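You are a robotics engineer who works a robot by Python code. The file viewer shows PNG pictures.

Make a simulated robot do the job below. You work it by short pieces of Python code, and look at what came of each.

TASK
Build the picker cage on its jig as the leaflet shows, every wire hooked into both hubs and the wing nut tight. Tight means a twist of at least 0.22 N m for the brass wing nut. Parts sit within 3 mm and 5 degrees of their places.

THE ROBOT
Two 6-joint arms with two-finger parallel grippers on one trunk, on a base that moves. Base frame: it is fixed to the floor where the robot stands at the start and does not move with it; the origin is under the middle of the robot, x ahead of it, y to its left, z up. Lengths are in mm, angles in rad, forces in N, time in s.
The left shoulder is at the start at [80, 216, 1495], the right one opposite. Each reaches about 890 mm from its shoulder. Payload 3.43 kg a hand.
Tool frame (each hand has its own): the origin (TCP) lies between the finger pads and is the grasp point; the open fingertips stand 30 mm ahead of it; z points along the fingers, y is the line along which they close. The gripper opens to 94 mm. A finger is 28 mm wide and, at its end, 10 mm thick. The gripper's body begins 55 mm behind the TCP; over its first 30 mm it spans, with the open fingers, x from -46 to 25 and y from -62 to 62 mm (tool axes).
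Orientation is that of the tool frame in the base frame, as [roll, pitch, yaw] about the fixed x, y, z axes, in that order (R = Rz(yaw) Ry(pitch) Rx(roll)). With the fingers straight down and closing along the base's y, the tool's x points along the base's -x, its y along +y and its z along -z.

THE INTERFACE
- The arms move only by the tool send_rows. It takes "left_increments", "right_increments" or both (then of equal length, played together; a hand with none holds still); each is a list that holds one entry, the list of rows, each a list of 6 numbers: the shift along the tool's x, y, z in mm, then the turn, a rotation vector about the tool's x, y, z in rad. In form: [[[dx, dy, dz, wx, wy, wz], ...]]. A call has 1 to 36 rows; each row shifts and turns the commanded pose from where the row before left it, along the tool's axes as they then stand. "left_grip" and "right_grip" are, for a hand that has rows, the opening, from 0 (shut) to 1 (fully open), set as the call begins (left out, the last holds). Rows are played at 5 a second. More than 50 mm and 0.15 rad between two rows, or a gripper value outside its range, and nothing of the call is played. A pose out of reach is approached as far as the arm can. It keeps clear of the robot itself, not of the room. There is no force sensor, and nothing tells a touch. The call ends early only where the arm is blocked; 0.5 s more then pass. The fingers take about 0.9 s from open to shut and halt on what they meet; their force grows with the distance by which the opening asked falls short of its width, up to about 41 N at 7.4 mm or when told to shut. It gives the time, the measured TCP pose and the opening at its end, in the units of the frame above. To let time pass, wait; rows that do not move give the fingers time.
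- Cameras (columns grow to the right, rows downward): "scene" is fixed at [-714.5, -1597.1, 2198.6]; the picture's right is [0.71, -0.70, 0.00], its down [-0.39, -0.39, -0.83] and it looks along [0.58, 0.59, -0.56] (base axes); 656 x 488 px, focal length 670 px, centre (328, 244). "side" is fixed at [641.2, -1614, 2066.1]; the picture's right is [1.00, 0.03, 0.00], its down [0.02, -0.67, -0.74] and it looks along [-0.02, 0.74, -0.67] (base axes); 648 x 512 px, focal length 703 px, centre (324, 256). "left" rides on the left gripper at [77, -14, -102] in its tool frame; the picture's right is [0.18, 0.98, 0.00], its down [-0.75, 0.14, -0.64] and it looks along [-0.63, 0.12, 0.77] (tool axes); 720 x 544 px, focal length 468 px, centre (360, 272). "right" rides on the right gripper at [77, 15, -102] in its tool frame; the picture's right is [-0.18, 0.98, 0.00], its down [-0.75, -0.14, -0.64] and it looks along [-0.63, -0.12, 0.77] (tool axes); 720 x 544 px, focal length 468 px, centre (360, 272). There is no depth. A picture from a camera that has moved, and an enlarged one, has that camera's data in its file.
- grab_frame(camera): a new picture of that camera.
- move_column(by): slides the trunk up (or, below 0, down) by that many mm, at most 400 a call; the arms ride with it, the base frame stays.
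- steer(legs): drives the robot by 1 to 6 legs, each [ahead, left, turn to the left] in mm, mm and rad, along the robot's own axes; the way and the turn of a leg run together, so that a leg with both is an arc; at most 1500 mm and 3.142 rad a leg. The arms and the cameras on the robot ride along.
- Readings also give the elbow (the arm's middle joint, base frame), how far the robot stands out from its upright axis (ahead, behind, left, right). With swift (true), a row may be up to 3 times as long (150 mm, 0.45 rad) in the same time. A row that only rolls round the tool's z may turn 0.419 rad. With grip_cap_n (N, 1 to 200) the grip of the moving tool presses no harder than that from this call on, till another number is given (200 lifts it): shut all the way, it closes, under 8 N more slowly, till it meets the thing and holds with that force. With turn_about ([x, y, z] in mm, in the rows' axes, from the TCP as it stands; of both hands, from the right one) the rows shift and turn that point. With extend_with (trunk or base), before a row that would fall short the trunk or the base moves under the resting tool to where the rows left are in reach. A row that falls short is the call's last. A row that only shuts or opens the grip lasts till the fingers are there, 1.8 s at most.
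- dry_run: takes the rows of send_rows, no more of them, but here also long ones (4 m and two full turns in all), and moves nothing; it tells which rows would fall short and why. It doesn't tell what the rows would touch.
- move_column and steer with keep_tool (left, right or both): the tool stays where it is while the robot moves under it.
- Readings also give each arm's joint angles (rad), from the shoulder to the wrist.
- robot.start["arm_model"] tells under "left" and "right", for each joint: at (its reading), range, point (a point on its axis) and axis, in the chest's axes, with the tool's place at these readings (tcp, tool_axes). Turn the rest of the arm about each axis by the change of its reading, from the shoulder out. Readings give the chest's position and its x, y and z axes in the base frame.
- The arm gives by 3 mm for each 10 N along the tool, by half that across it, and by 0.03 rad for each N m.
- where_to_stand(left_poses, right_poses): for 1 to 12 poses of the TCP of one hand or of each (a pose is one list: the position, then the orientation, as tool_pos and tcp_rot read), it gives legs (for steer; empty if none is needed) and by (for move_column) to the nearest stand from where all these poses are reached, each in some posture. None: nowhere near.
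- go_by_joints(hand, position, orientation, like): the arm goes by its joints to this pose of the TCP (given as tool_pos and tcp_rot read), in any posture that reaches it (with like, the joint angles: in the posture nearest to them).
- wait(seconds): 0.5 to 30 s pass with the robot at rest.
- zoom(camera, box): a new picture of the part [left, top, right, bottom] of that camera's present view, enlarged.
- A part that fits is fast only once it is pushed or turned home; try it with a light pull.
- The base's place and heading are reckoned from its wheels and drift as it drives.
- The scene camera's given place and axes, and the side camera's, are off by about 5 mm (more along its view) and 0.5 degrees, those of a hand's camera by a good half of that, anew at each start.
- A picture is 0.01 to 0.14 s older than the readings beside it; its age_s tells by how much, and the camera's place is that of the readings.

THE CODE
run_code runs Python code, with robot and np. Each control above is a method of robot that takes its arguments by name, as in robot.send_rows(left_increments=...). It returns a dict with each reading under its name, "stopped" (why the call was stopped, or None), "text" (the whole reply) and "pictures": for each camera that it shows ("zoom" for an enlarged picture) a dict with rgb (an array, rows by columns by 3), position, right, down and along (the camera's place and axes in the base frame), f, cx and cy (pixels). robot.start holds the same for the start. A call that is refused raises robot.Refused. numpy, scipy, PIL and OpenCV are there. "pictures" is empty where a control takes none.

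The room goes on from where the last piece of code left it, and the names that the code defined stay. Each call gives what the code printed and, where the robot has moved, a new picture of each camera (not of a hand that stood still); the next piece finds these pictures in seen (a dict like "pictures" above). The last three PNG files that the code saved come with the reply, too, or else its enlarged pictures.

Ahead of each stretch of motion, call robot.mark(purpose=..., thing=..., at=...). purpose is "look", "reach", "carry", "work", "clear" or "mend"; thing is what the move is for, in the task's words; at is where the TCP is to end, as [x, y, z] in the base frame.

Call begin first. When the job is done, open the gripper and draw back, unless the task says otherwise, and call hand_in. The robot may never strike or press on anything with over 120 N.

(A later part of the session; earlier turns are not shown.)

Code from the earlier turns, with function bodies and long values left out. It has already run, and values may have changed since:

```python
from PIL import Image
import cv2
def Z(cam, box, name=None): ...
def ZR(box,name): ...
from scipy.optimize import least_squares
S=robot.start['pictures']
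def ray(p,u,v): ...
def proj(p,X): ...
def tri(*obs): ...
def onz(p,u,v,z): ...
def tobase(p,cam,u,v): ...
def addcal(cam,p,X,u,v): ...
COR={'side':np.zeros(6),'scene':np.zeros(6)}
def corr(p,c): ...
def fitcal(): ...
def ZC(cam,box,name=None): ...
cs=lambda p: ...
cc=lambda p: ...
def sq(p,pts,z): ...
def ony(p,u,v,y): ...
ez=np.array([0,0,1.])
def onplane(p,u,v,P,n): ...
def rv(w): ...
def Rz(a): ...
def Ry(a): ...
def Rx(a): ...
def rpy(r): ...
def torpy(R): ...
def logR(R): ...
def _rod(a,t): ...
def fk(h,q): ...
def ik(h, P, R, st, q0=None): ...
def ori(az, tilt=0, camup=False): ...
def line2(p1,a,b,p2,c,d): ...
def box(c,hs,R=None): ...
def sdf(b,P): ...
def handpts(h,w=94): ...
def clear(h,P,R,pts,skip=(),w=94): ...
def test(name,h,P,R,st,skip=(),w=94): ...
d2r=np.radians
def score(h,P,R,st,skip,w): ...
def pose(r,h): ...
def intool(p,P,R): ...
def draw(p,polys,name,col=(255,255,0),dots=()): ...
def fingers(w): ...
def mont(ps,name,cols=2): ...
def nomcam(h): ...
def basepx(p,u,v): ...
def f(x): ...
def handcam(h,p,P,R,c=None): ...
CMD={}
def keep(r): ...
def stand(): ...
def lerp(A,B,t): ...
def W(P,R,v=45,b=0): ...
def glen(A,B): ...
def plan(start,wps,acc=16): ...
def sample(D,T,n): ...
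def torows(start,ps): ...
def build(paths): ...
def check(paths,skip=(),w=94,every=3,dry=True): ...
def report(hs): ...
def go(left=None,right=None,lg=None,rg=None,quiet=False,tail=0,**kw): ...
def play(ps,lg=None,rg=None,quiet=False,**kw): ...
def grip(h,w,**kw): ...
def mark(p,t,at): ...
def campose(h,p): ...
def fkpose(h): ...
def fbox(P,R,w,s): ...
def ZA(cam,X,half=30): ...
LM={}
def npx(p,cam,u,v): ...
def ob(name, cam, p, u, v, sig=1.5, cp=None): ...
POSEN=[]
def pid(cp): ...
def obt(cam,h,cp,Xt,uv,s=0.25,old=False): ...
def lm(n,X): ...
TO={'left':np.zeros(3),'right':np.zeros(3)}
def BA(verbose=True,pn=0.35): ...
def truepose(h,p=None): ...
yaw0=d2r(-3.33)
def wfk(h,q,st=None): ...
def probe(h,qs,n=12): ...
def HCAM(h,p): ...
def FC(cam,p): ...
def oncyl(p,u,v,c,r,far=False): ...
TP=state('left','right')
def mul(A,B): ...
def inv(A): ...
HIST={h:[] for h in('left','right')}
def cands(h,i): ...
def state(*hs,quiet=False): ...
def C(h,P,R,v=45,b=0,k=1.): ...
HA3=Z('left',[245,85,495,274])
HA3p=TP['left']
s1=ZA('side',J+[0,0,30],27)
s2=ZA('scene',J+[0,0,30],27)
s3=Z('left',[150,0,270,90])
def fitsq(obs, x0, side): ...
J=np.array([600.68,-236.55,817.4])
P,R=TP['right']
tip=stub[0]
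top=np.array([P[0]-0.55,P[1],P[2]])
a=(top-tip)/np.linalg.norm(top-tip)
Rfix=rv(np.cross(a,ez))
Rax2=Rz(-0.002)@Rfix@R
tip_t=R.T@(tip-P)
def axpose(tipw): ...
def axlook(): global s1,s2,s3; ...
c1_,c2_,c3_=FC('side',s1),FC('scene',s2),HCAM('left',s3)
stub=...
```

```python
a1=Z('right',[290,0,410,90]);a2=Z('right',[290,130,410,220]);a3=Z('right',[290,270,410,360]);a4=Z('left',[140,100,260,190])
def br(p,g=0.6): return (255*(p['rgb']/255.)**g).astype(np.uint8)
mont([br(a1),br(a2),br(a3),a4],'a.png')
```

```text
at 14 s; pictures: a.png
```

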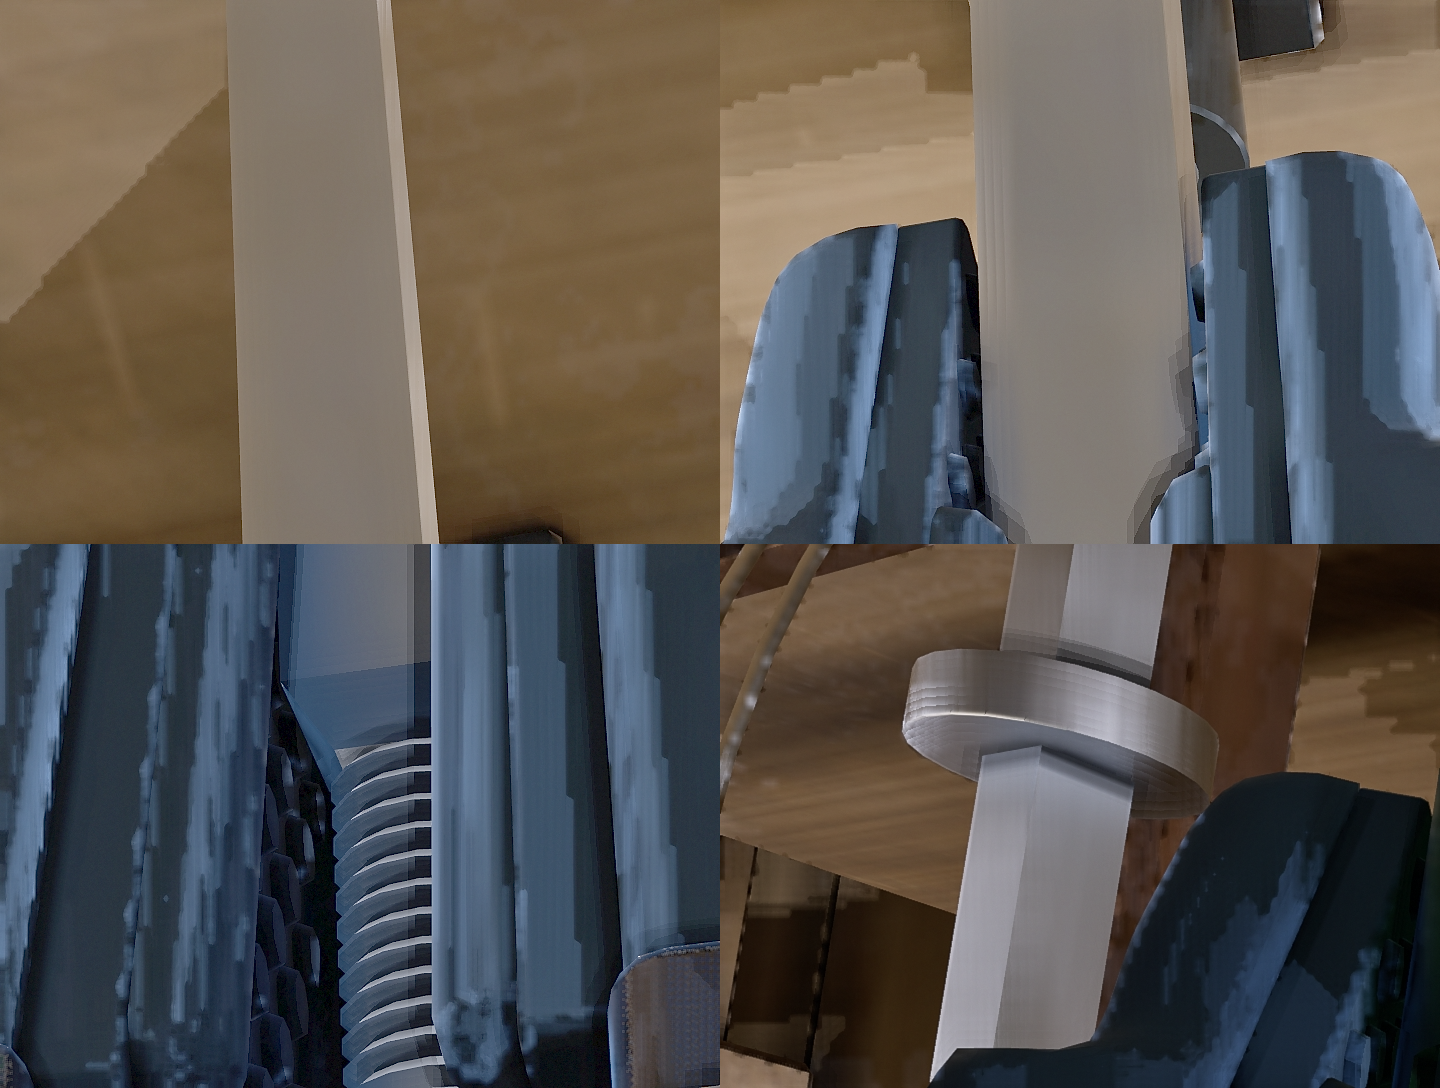

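```python
def bearing(p,u,v):
    o,d=ray(p,u,v);return o[:2],np.arctan2(d[1],d[0])
def yawfit(p,pts,corners,c0,side=10.):
    B=[bearing(p,*uv) for uv in pts];o=B[0][0];dist=np.linalg.norm(np.array(c0[:2])-o)
    def f(x):
        r=[]
        for (o,b),s in zip(B,corners):
            X=x[:2]+Rz(x[2])[:2,:2]@np.array(s)*x[3]/2-o;r.append((np.arctan2(X[1],X[0])-b)*dist)
        return r+[np.linalg.norm(x[:2]-o)-dist]
    r=least_squares(f,[c0[0],c0[1],yaw0,side]);return r.x[:2],np.degrees(r.x[2]),r.x[3]
p=HCAM('right',a1)
print(yawfit(p,[(243,540),(421,540),(439,540)],[(-1,-1),(-1,1),(1,1)],[601.2,-235.6]),yawfit(p,[(228,2),(377,2),(391,2)],[(-1,-1),(-1,1),(1,1)],[601.2,-235.6]))
p=HCAM('left',s3);print(yawfit(p,[(247,540),(303,540),(401,540)],[(-1,-1),(-1,1),(1,1)],[600.9,-235.2]),yawfit(p,[(303,189),(363,163),(453,219)],[(-1,-1),(-1,1),(1,1)],[600.9,-235.2]))
print('socket',yawfit(p,[(286,181),(357,155),(453,214)],[(-1,-1),(-1,1),(1,1)],J))
print('tool yaw',np.degrees(np.arctan2(-TP['right'][1][0,1],TP['right'][1][1,1])))
```

```text
(array([ 601.25 , -235.351]), np.float64(-2.677847201335099), np.float64(10.148637040215737)) (array([ 601.322, -234.99 ]), np.float64(-2.904814710463516), np.float64(10.102710951632327))
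(array([ 600.731, -235.286]), np.float64(-2.8752142219424033), np.float64(9.991086009628303)) (array([ 600.791, -235.256]), np.float64(-2.611741777505559), np.float64(10.111007429614876))
socket (array([ 600.549, -236.617]), np.float64(-5.573755107024203), np.float64(11.136277936582214))
tool yaw -3.4884574894067133
at 14 s; pictures: none, as the robot has not moved
```

```python
def tipnow(): P,R=TP['right'];return P+R@tip_t
P,R=TP['right'];tip_t=R.T@(np.array([600.8,-235.15,818.2])-P)
J=np.array([600.62,-236.58,817.4])
d=J+[0,0,1.0]-tipnow();print(d)
go(right=[W(CMD['right'][0]+d,CMD['right'][1],2)]);state('right');axlook()
```

```text
[-0.18 -1.43  0.2 ]
right cmd [ 601.6 -237.4 1073.1] meas-cmd [1.2 0.3 0.3] fk-cmd [ 0.6 -0.2  0.2] rot [ 0.003  0.003 -0.   ] w 10.5 q [-0.267, -0.243, 0.0, 2.365, -0.099, -1.82, 0.288] cz 1493.8 t 15.1
right true [ 600.93 -236.86 1074.14] true-cmd [-0.72  0.54  1.06] [0.002 0.002 0.001]
tip by hand [-0.196  0.485  2.196]
at 15 s; pictures: scene, side, a.png
```

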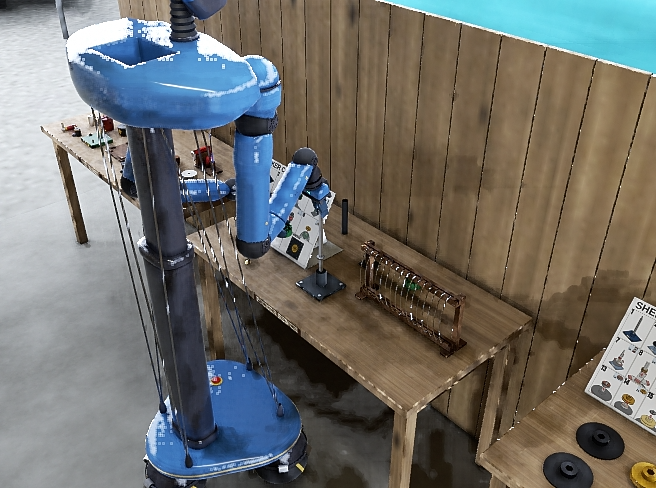

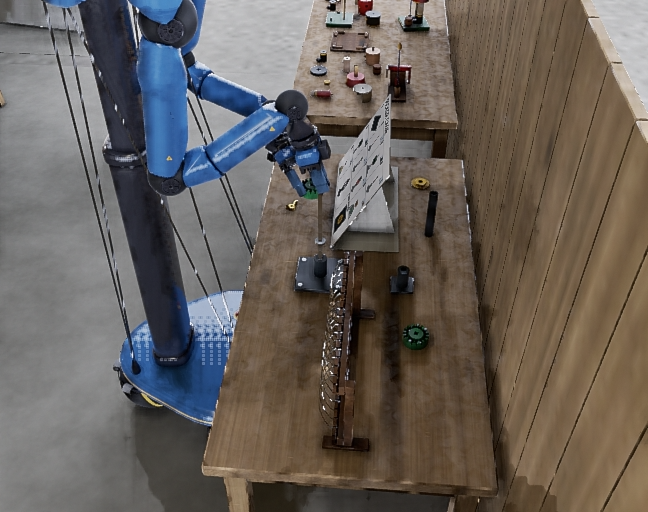

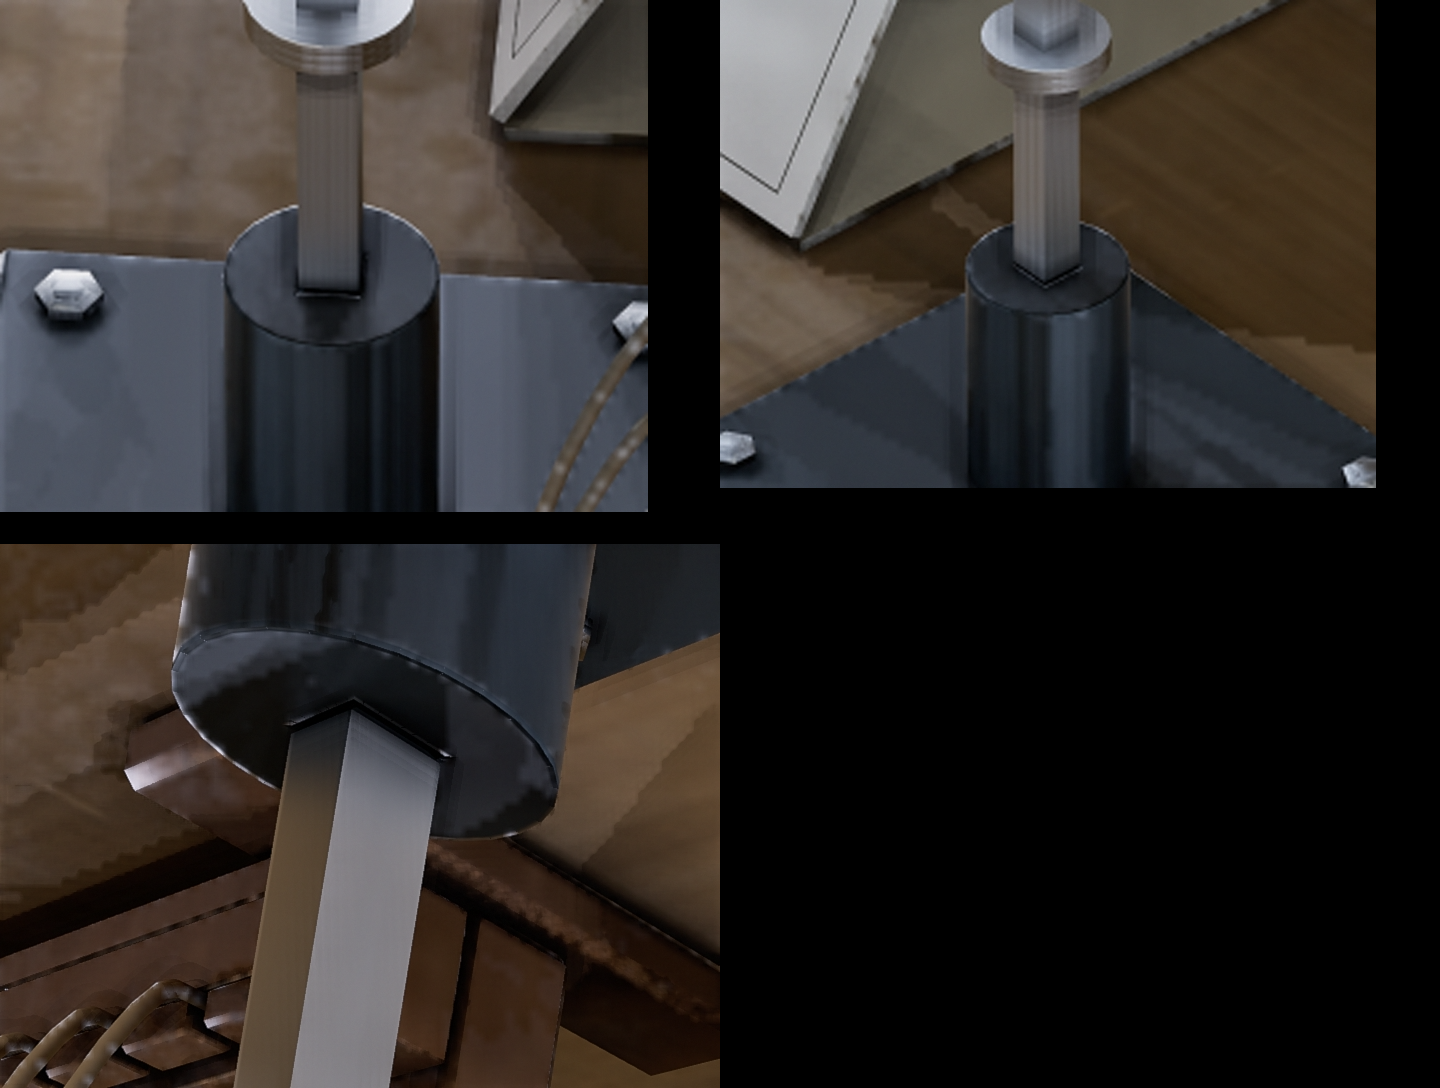

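```python
c1_,c2_=FC('side',s1),FC('scene',s2)
stub=fitsq([(c1_,(-1,-1),298,288),(c1_,(1,-1),359,290),(c2_,(1,-1),359,263),(c2_,(-1,-1),327,281),(c2_,(-1,1),295,264),(c3_,(-1,1),351,165),(c3_,(1,1),440,220),(c3_,(-1,-1),290,190)],J,10.);print(stub)
print(campose('left',s3)[0]-POSEN[-1][0])
print(yawfit(c3_,[(235,540),(291,540),(389,540)],[(-1,-1),(-1,1),(1,1)],[600.5,-236.5]))
```

```text
(array([ 600.415, -236.707,  818.276]), np.float64(-1.6357692907711616), array([-1.9,  1.2, -2.5,  1.2,  0.5,  0.7, -1.2,  1.3, -0.2, -1.5, -0.9,  0.4,  0.5, -0.8,  2.8,  2. ]))
[0.26  0.059 0.174]
(array([ 600.227, -236.639]), np.float64(-3.0827169871211244), np.float64(9.995728386043924))
at 15 s; pictures: none, as the robot has not moved
```

```python
P,R=CMD['right']
go(right=[W(P+[0.2,0.1,-0.3],R,1),W(P+[0.2,0.1,-6],R,2)]);state('right');axlook()
```

```text
right cmd [ 601.8 -237.3 1067.1] meas-cmd [2.3 0.4 0.7] fk-cmd [1.9 0.1 0.9] rot [ 0.003  0.003 -0.   ] w 10.5 q [-0.267, -0.246, 0.0, 2.349, -0.099, -1.801, 0.29] cz 1493.8 t 16.0
right true [ 603.25 -236.46 1067.86] true-cmd [1.4  0.84 0.78] [0.002 0.003 0.   ]
tip by hand [ 1.913  0.835 -4.087]
at 16 s; pictures: scene, right, side, a.png
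```

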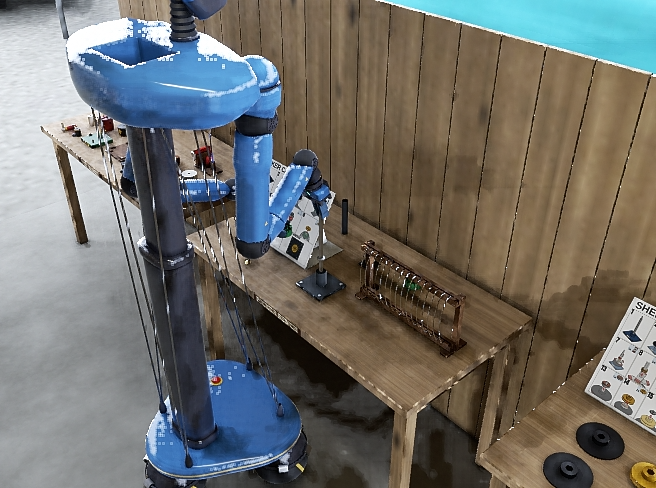

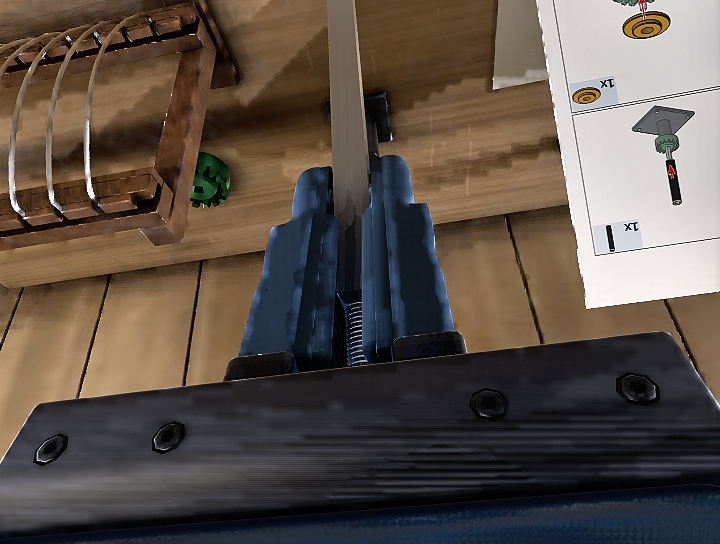

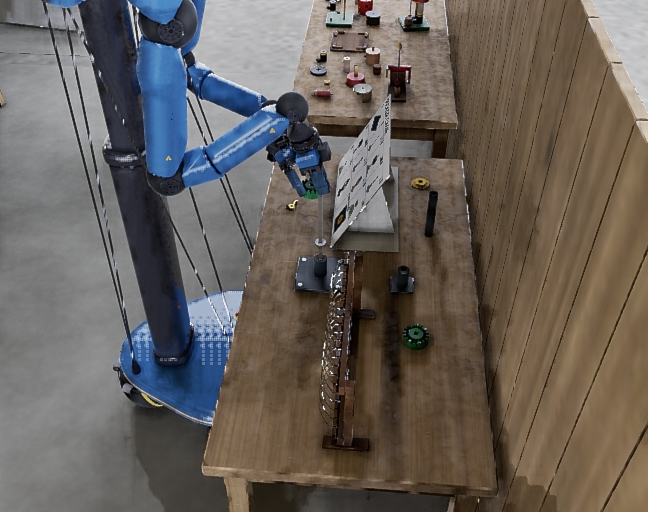

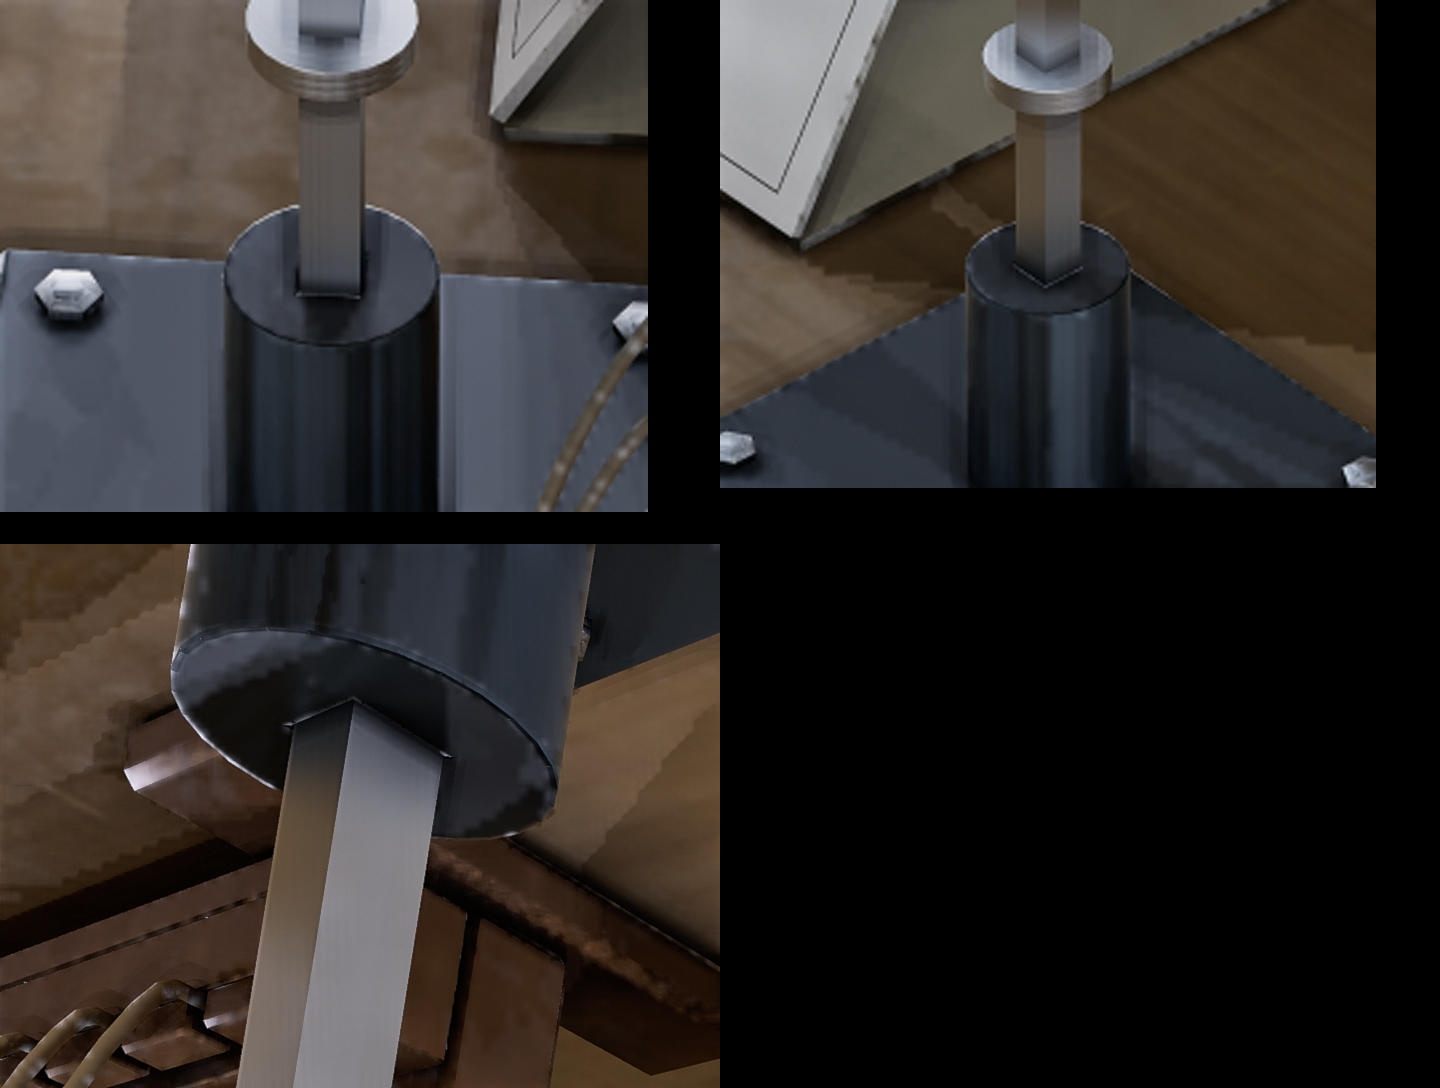

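```python
P,R=CMD['right']
mark('carry','axle',P+[0,0,-52])
go(right=[W(P+[0,0,-44],R,10),W(P+[0,0,-53],R,3)]);state('right');axlook()
```

```text
right cmd [ 601.8 -237.3 1014.1] meas-cmd [-1.3 -0.6  4.6] fk-cmd [-0.6  1.6  4.7] rot [ 0.004 -0.002  0.   ] w 10.4 q [-0.271, -0.302, 0.0, 2.227, -0.098, -1.62, 0.311] cz 1494.7 t 18.1
right true [ 601.31 -236.66 1018.73] true-cmd [-0.54  0.65  4.65] [ 0.004 -0.001 -0.001]
tip by hand [  0.953   1.037 -53.216]
at 18 s; pictures: scene, right, side, a.png
```

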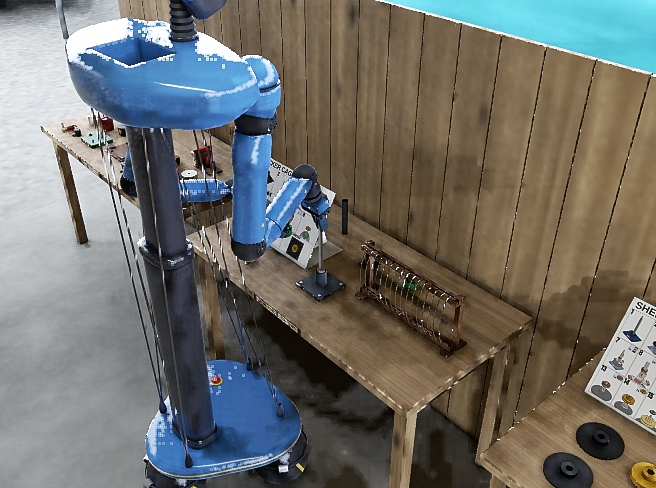

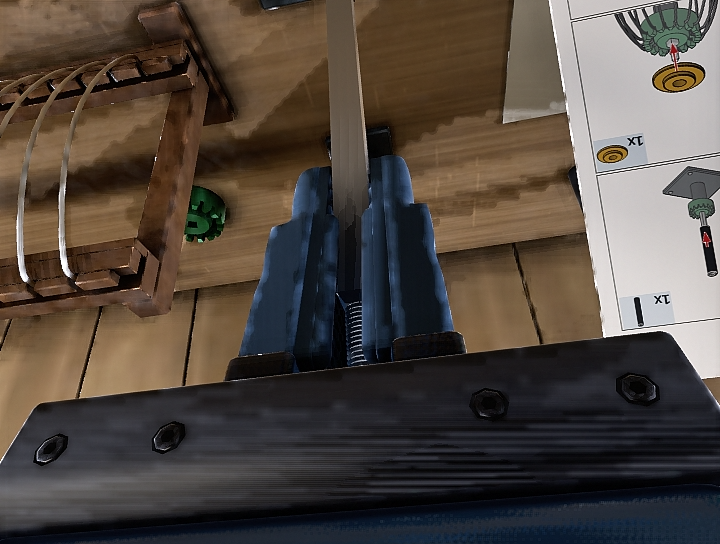

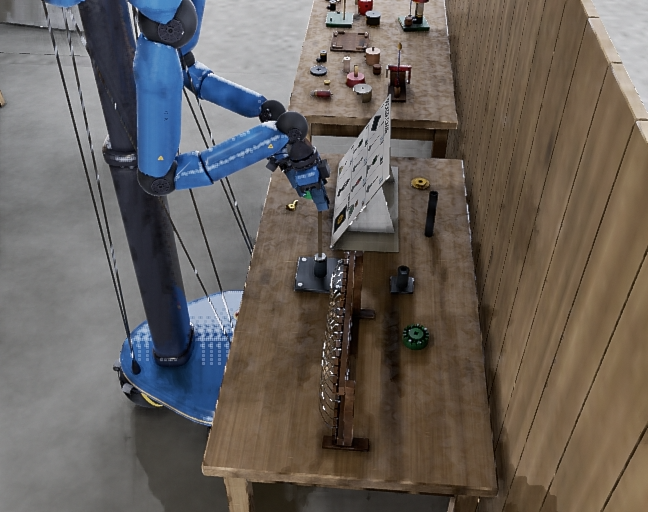

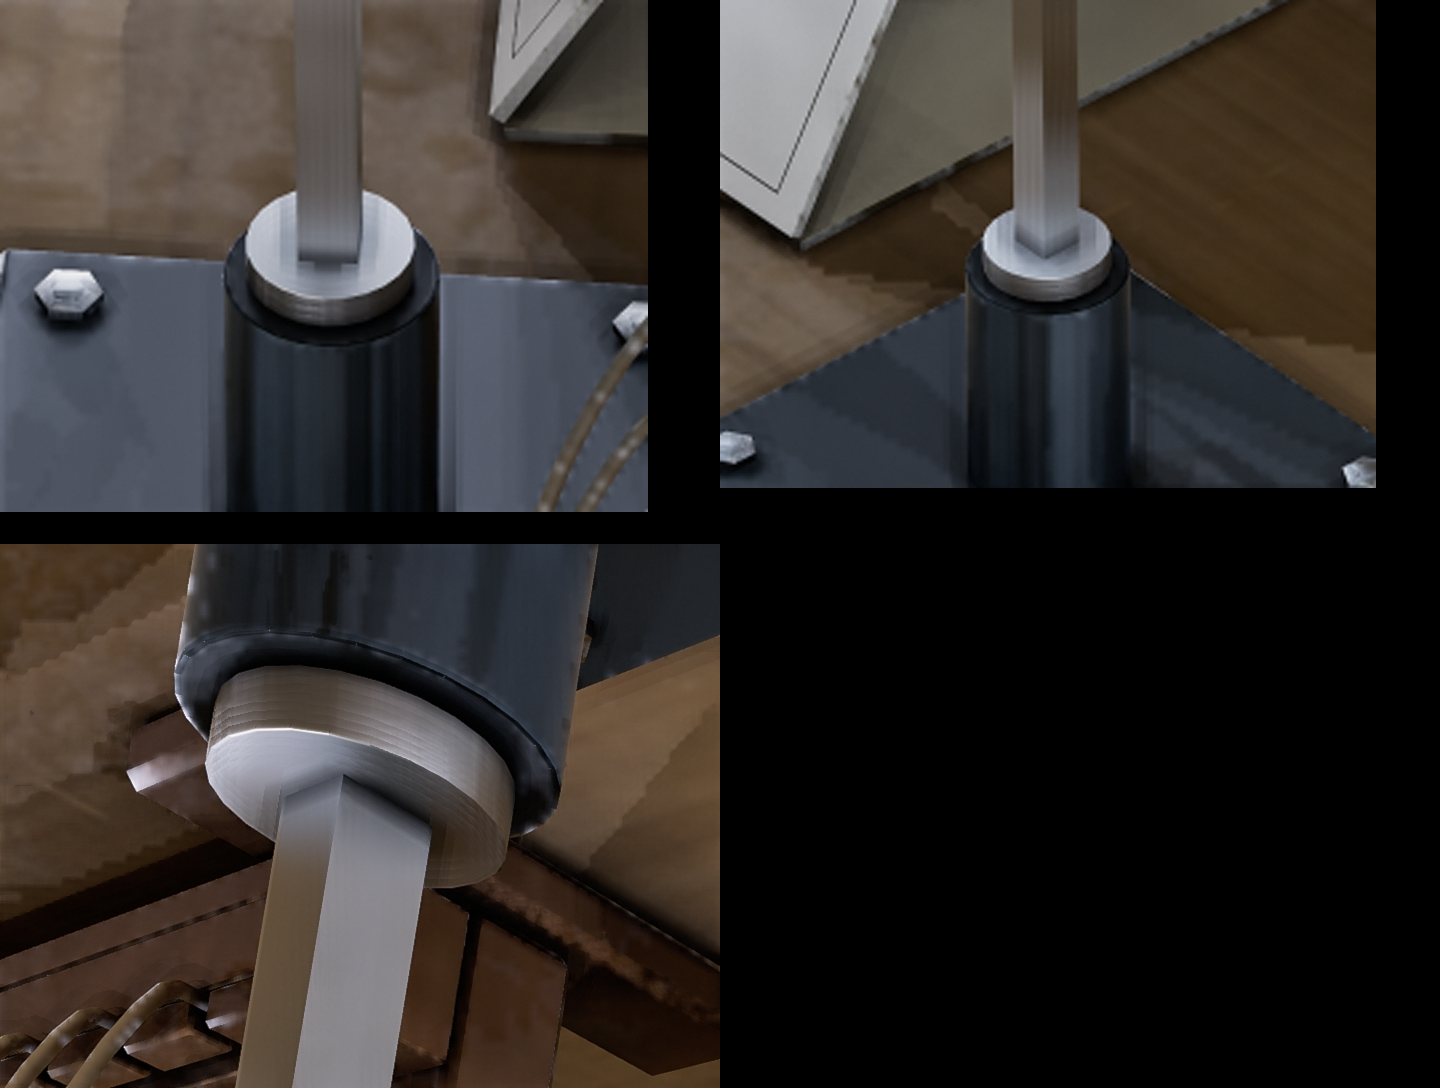

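```python
print('collar top',tri((FC('side',s1),330.5,243),(FC('scene',s2),327,241)))
def vis(cam,X,arms):
    o=corr(S[cam],COR[cam])['position'];d=(np.array(X)-o);L=np.linalg.norm(d);d/=L;out=[]
    for h,(P,R) in arms.items():
        pts=ik(h,P,R,stand())[3];hp=handpts(h,10);A=[np.c_[hp[:,:3]@R.T+P,hp[:,3]+4]]
        for a,b,r in((1,3,55),(3,4,42),(4,5,37)):
            s=np.linspace(0,1,20)[:,None];A.append(np.c_[pts[a]*(1-s)+pts[b]*s,np.full(20,r)])
        A=np.vstack(A);v=A[:,:3]-o;t=np.clip(v@d,0,L);out.append(round(float((np.linalg.norm(v-t[:,None]*d,axis=1)-A[:,3]).min())))
    return out
HA4=Z('left',[245,85,495,274],'a.png')
def hubfit(p,notch,sqr,x0,R0,free_tilt=True):
    # notch: (k,side,u,v) outer bottom corners; sqr: ((sx,sy),u,v)
    def pts(x):
        R=rv(x[3:6])@R0;L=[x[:3]+R@[32*np.cos(k*np.pi/8+s*0.0595),32*np.sin(k*np.pi/8+s*0.0595),-8.1] for k,s,u,v in notch]
        return np.array(L+[x[:3]+R@[s[0]*5.27,s[1]*5.27,0] for s,u,v in sqr])
    uv=np.array([o[2:] for o in notch]+[o[1:] for o in sqr],float)
    r=least_squares(lambda x:np.r_[(proj(p,pts(x))-uv).ravel(),x[3:5]/(0.02 if free_tilt else 1e-4)],np.r_[x0,0,0,0],x_scale=[1,1,1,.01,.01,.01]);return r.x[:3],rv(r.x[3:6])@R0,np.round(r.fun[:-2],1)
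p=handcam('left',HA3,*HA3p)
nA=[(8,1,95,274),(8,-1,125,274),(7,1,216,274),(7,-1,258,277),(6,1,367,290),(6,-1,414,297),(5,1,513,320),(5,-1,549,328),(4,1,615,353),(4,-1,632,361)]
qA=[((-1,1),335,429),((1,1),398,447),((1,-1),322,444),((-1,-1),257,426)]
for ft in(True,False):
    c,R,e=hubfit(p,nA,qA,LM['hubA'],np.eye(3),ft);print(c,np.degrees(logR(R)),e)
hubA_t=mul(inv(HA3p),(c,R));print(hubA_t[0])
print(np.abs(HA4['rgb'].astype(int)-HA3['rgb'])[250:450,80:650].mean(),cv2.phaseCorrelate(np.float32(HA3['rgb'][250:420,80:650,1]),np.float32(HA4['rgb'][250:420,80:650,1])))
```

```text
collar top (array([ 600.791, -236.667,  824.212]), [0.02, 0.02])
[496.707 278.909 777.733] [-0.177 -0.014 -1.402] [-0.1  0.9  0.6 -1.  -1.8  0.   0.7  0.1  0.2 -0.1  0.   0.6 -0.3 -1.2  0.2  0.9 -1.3 -0.7  0.6  1.   2.5 -0.4  1.2  0.3 -2.1 -0.1 -0.6 -0.2]
[496.69  278.933 777.691] [-0.    0.   -1.34] [-0.1  0.4  0.6 -1.4 -1.9 -0.1  0.6  0.1  0.   0.1 -0.1  0.9 -0.4 -0.8  0.2  1.3 -1.1 -0.2  0.8  1.5  2.6 -0.7  1.4  0.1 -1.8 -0.7 -0.5 -0.8]
[-1.799 -0.082 12.187]
11.359043859649123 ((0.2382653378952, -1.597880895754372), 0.7736370013083941)
at 18 s; pictures: a.png
```

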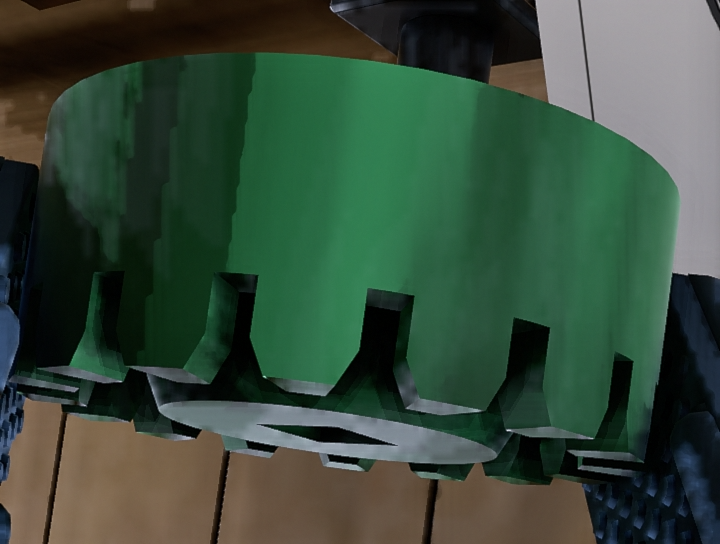

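```python
def anchor(h,n=30,skip=()):
    E=np.array([np.r_[cp[0]+cp[1]@TO[h]-c[0],logR(cp[1]@c[1].T)] for i,(c,cp) in enumerate(HIST[h]) if i not in skip][-n:]);return E
print(anchor('right'));print(anchor('left'))
J=np.array([600.7,-236.6,818.0]);ZT=1054.3
def hubpose(ht,ztop,yaw=yaw0,xy=None): return mul((np.r_[J[:2] if xy is None else xy,ztop],Rz(yaw)),inv(ht))
RB=ori(d2r(-75),d2r(20))
P,R=CMD['right']
pR=[W(P+[0,0,4],R,1.5),W(P+[-12,0,95],R,25,25),W([700,-330,1140],ori(d2r(-35),d2r(20)),45,80),W([825,-425,1130],RB)]
T=hubpose(hubA_t,ZT+26+28);print(T[0])
pL=[W([565,-110,1100],T[1],40,70),W(T[0]+[-10,25,12],T[1],35,20),W(*T,20)]
check({'right':pR,'left':pL},skip=('cage','axle0'),every=3,w={'left':64,'right':40})
for cam in('side','scene'): print(cam,vis(cam,np.r_[J[:2],ZT],{'left':T,'right':pR[-1][:2]}),vis(cam,J,{'right':pR[-1][:2]}))
print(proj(handcam('left',dict(f=468,cx=360,cy=272),*T),[np.r_[J[:2],ZT],np.r_[J[:2],ZT-22],np.r_[J[:2],ZT+28]]))
```

```text
[[-0.008  0.329  0.068  0.     0.     0.   ]
 [ 0.24   1.279  0.342 -0.     0.002 -0.004]
 [-0.837  0.369 -0.181 -0.001  0.003 -0.005]
 [-0.28   0.353  0.185 -0.001  0.004  0.002]
 [-0.596 -0.58   1.72  -0.001  0.002  0.004]
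 [ 0.015  0.347 -0.135  0.001  0.004 -0.001]
 [-0.717  0.544  1.062  0.002  0.002  0.001]
 [ 1.405  0.837  0.779  0.002  0.003  0.   ]
 [-0.536  0.646  4.649  0.004 -0.001 -0.001]]
[[-0.17   0.315 -0.144  0.     0.     0.   ]
 [ 2.202  1.168 -0.558 -0.002 -0.001  0.004]
 [ 0.125  0.891 -0.545  0.001  0.001 -0.002]
 [ 1.523  0.655  0.159 -0.002 -0.     0.001]
 [ 0.485 -1.093  0.688 -0.003  0.001 -0.   ]]
[ 593.95  -228.849 1115.091]
rows 17
  right 0 [ 602. -237. 1016.] [-0.27 -0.3   0.    2.22 -0.1  -1.61  0.31] [('axle', 14), ('rack', 110)]
  right 3 [ 599. -237. 1036.] [-0.27 -0.29  0.    2.28 -0.1  -1.68  0.3 ] [('axle', 13), ('rack', 117)]
  right 6 [ 600. -245. 1110.] [-0.25 -0.19  0.    2.45 -0.12 -1.95  0.29] [('axle', 23), ('rack', 156)]
  right 9 [ 681. -314. 1133.] [-0.05  0.06  0.    2.27 -0.21 -2.03  0.45] [('axle', 105), ('rack', 137)]
  right 12 [ 758. -374. 1135.] [ 0.05  0.29  0.    1.96 -0.29 -2.    0.72] [('axle', 115), ('rack', 140)]
  right 15 [ 819. -421. 1130.] [ 0.11  0.49  0.    1.62 -0.34 -1.94  1.01] [('axle', 125), ('rack', 161)]
  right 16 [ 825. -425. 1130.] [ 0.12  0.51  0.    1.58 -0.35 -1.93  1.04] [('axle', 127), ('wall', 157)]
right worst (13, 'axle', 3) margin -0.02 err 0.0 dq 0.13
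  left 0 [565. -66. 949.] [-0.51 -0.48  0.    1.94  0.39 -0.69 -0.53] [('leaf', 99), ('prop', 119)]
  left 3 [565. -78. 989.] [-0.56 -0.48  0.    2.07  0.29 -0.8  -0.39] [('axle', 110), ('leaf', 119)]
  left 6 [ 565.  -97. 1053.] [-0.65 -0.44  0.    2.25  0.18 -0.98 -0.23] [('axle', 92), ('leaf', 150)]
  left 9 [ 570. -134. 1103.] [-0.76 -0.32  0.    2.33  0.07 -1.17 -0.08] [('axle', 70), ('leaf', 169)]
  left 12 [ 581. -188. 1123.] [-0.88 -0.16  0.    2.26 -0.03 -1.26  0.03] [('axle', 50), ('leaf', 175)]
  left 15 [ 592. -225. 1117.] [-0.93 -0.07  0.    2.15 -0.07 -1.24  0.08] [('axle', 39), ('leaf', 175)]
  left 16 [ 594. -229. 1115.] [-0.93 -0.06  0.    2.14 -0.07 -1.24  0.08] [('axle', 37), ('leaf', 174)]
left worst (37, 'axle', 16) margin 0.24 err 0.0 dq 0.07
right hand would fall short: row 10 (row 10: joint 5 at its end (1 is at the shoulder); short by 12.0 mm and 0.052 rad; another posture of the arm reaches the last pose; with extend_with the robot looks for a place from which the rows are in reach)
side [16, 29] [186]
scene [14, 5] [180]
[[383.676  59.364]
 [393.477 -11.094]
 [371.002 150.479]]
at 18 s; pictures: scene, side
```

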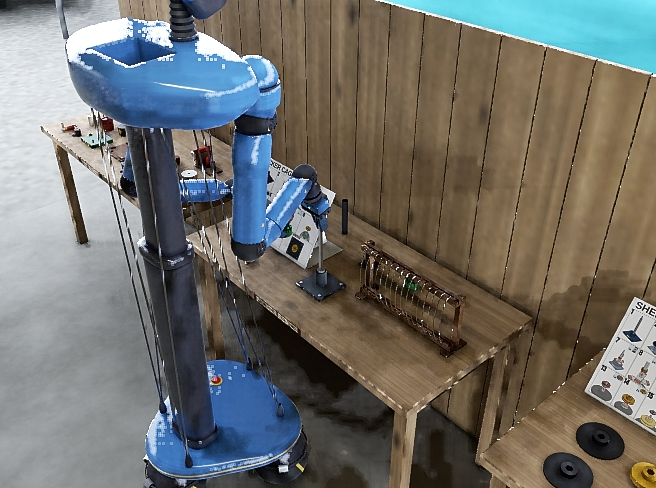

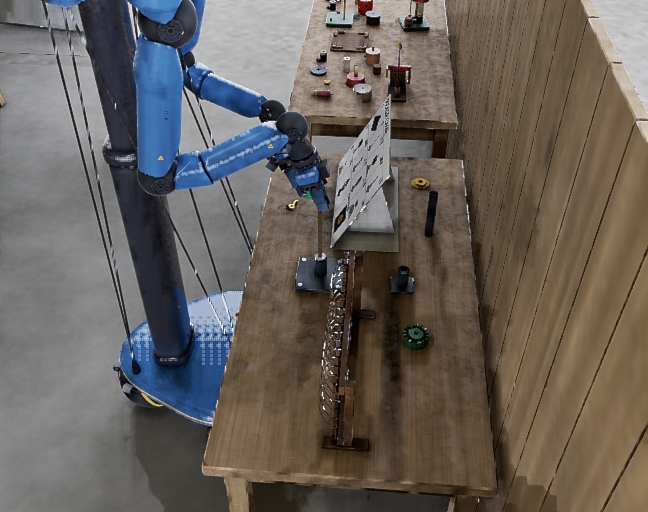

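```python
def stagger(paths,delay):
    ps={}
    for h,w in paths.items():
        a,n=build({h:w});ps[h]=[CMD[h]]*delay.get(h,0)+a[h]
    n=max(len(v) for v in ps.values())
    return {h:v+[v[-1]]*(n-len(v)) for h,v in ps.items()}
def dry(ps): return robot.dry_run(**{h+'_increments':[torows(CMD[h],ps[h])] for h in ps})['text']
P,R=CMD['right']
pR=[W(P+[0,0,4],R,1.5),W(P+[-12,0,95],R,25,25),W([720,-345,1125],ori(d2r(-22),d2r(21)),45,80),W([825,-425,1125],RB)]
T=hubpose(hubA_t,ZT+26+22);T=(T[0]-[0.6,0.3,0],T[1])
pL=[W([565,-110,1100],T[1],40,70),W(T[0]+[-10,25,14],T[1],35,20),W(*T,20)]
ps=stagger({'right':pR,'left':pL},{'left':6});t=dry(ps);print(t,len(ps['left']))
assert 'every row' in t
mark('carry','lower hub',T[0])
play(ps,rg=40);state('left','right');
```

```text
every row is in reach 18
right cmd [ 825. -425. 1125.] meas-cmd [ 0.6  0.2 -0.7] fk-cmd [1.1 1.1 1.3] rot [ 0.003  0.002 -0.003] w 40.3 q [0.119, 0.508, 0.0, 1.573, -0.342, -1.927, 1.047] cz 1494.7 t 22.2
left cmd [ 593.4 -229.1 1109.1] meas-cmd [1.  1.1 1.8] fk-cmd [2.1 1.6 2. ] rot [-0.003 -0.    -0.002] w 63.5 q [-0.927, -0.068, 0.0, 2.129, -0.065, -1.223, 0.08] cz 1494.7 t 22.2
left true [ 595.78 -228.62 1110.6 ] true-cmd [2.43 0.53 1.51] [-0.002  0.001  0.001]
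right true [ 827.59 -424.65 1124.7 ] true-cmd [ 2.59  0.35 -0.3 ] [ 0.005 -0.001 -0.004]
at 22 s; pictures: scene, right, left, side
```

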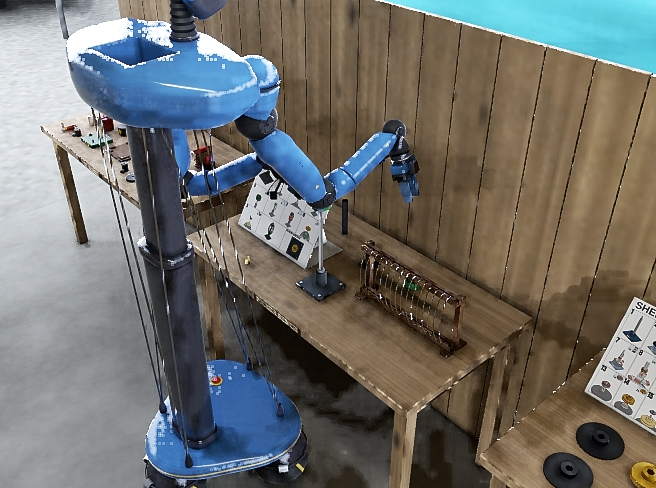

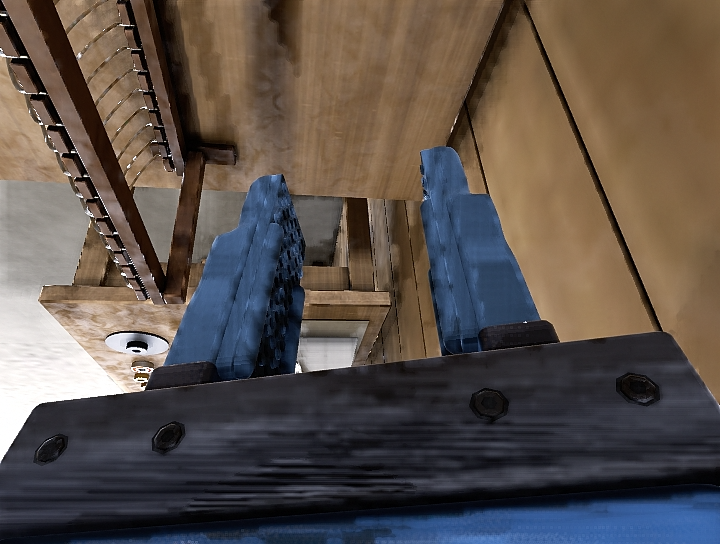

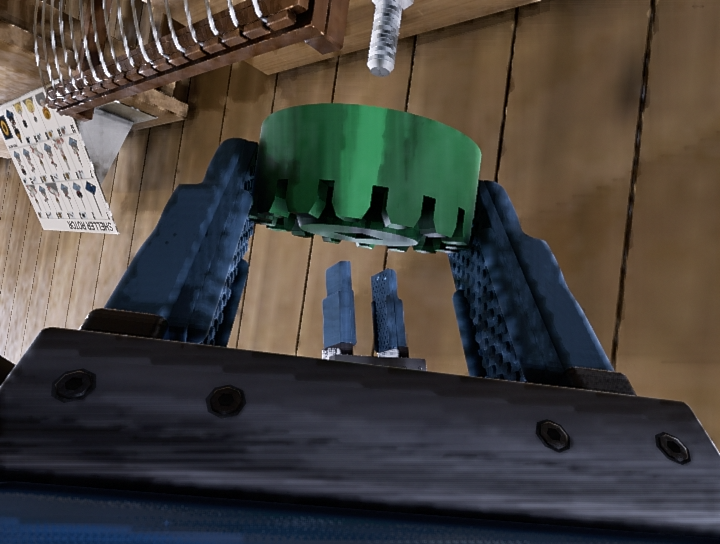

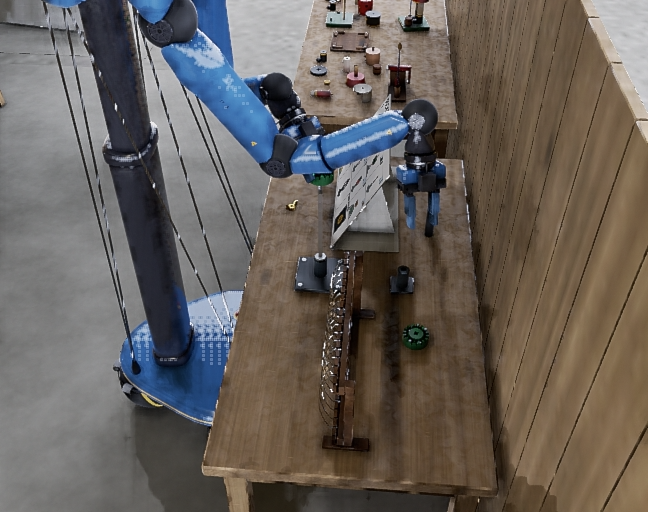

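```python
s1=ZA('side',np.r_[J[:2],ZT+5],27);s2=ZA('scene',np.r_[J[:2],ZT+5],27);s3=Z('left',[325,0,445,90]);s4=Z('left',[245,85,495,274]);mont([s1,s2,s3,s4],'a.png')
RK3=Z('right',[0,0,420,317],'b.png')
```

```text
at 22 s; pictures: a.png, b.png
```

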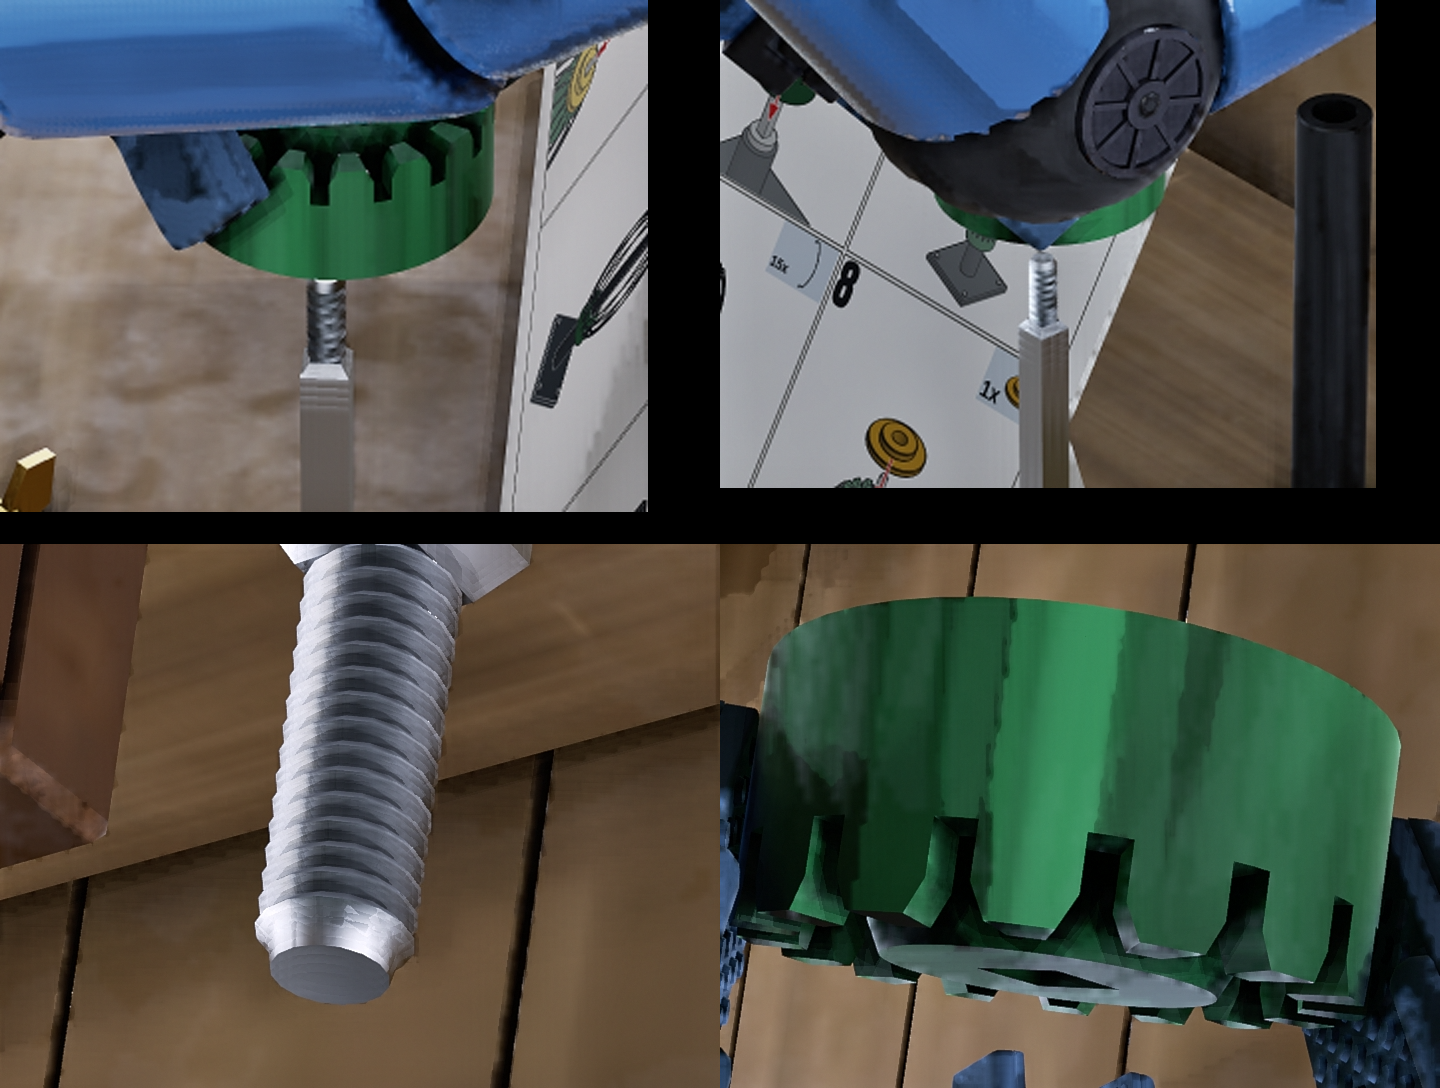

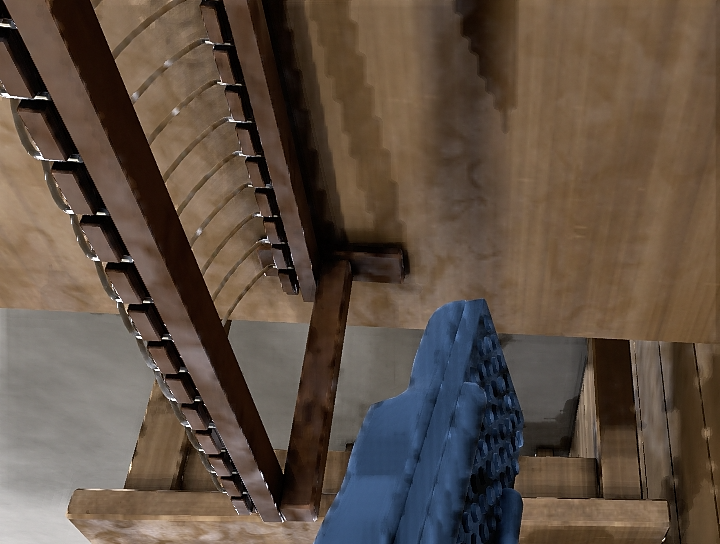

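```python
c1_,c2_=FC('side',s1),FC('scene',s2)
sh=fitsq([(c1_,(-1,-1),300,378),(c1_,(1,-1),349,379),(c1_,(1,1),353,349),(c2_,(-1,-1),323,341),(c2_,(-1,1),298,327),(c2_,(1,-1),349,326)],np.r_[J[:2],1032],10.);print('shoulder',sh)
print('stud top',onplane(c2_,322.5,253,sh[0],[1,1,0]))
# hub from side: notch bottoms
def hub_side(obs,x0,yaw):
    def f(x): return np.concatenate([proj(p,x[:3]+Rz(x[3])@[32*np.cos(k*np.pi/8),32*np.sin(k*np.pi/8),-8.1])-[u,v] for p,k,u,v in obs])
    return f
P,R=CMD['left'];Hc=mul((P,R),hubA_t);print('hub by cmd',Hc[0])
for k in(12,13,14): print(k,proj(c1_,Hc[0]+Hc[1]@[32*np.cos(k*np.pi/8),32*np.sin(k*np.pi/8),-8.1]))
ring=lambda c,r,R=np.eye(3):[np.array(c)+R@[r*np.cos(a),r*np.sin(a),0] for a in np.linspace(0,2*np.pi,73)]
draw(c1_,[ring(Hc[0]-[0,0,26],32)],'t1.png');draw(c2_,[ring(Hc[0]-[0,0,26],32)],'t2.png');mont([np.array(Image.open(n)) for n in('t1.png','t2.png')],'a.png')
p=handcam('left',s3,P,R);o,d=ray(p,330,429)
for z in(1052,1053,1054,1055): X=onz(p,330,429,z);print(z,X-Hc[0],'lateral',(X-Hc[0])@R[:,1])
```

```text
shoulder (array([ 601.048, -236.498, 1031.978]), np.float64(-1.470996813875645), array([ 0.5, -0.3,  0.5,  0.1, -1. ,  0.6, -0.4, -0.9,  0.2, -0.6, -0. ,  1.1]))
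stud top [ 601.115 -236.565 1056.087]
hub by cmd [ 600.1 -236.9 1102.3]
12 [306.557 207.415]
13 [369.785 203.065]
14 [425.182 184.907]
1052 [ -0.17   -0.646 -50.3  ] lateral -0.4909272136956914
1053 [ -1.69    0.751 -49.3  ] lateral -0.7024307378533664
1054 [ -3.21    2.149 -48.3  ] lateral -0.9139342620110787
1055 [ -4.73    3.546 -47.3  ] lateral -1.125437786168839
at 22 s; pictures: t1.png, t2.png, a.png
```

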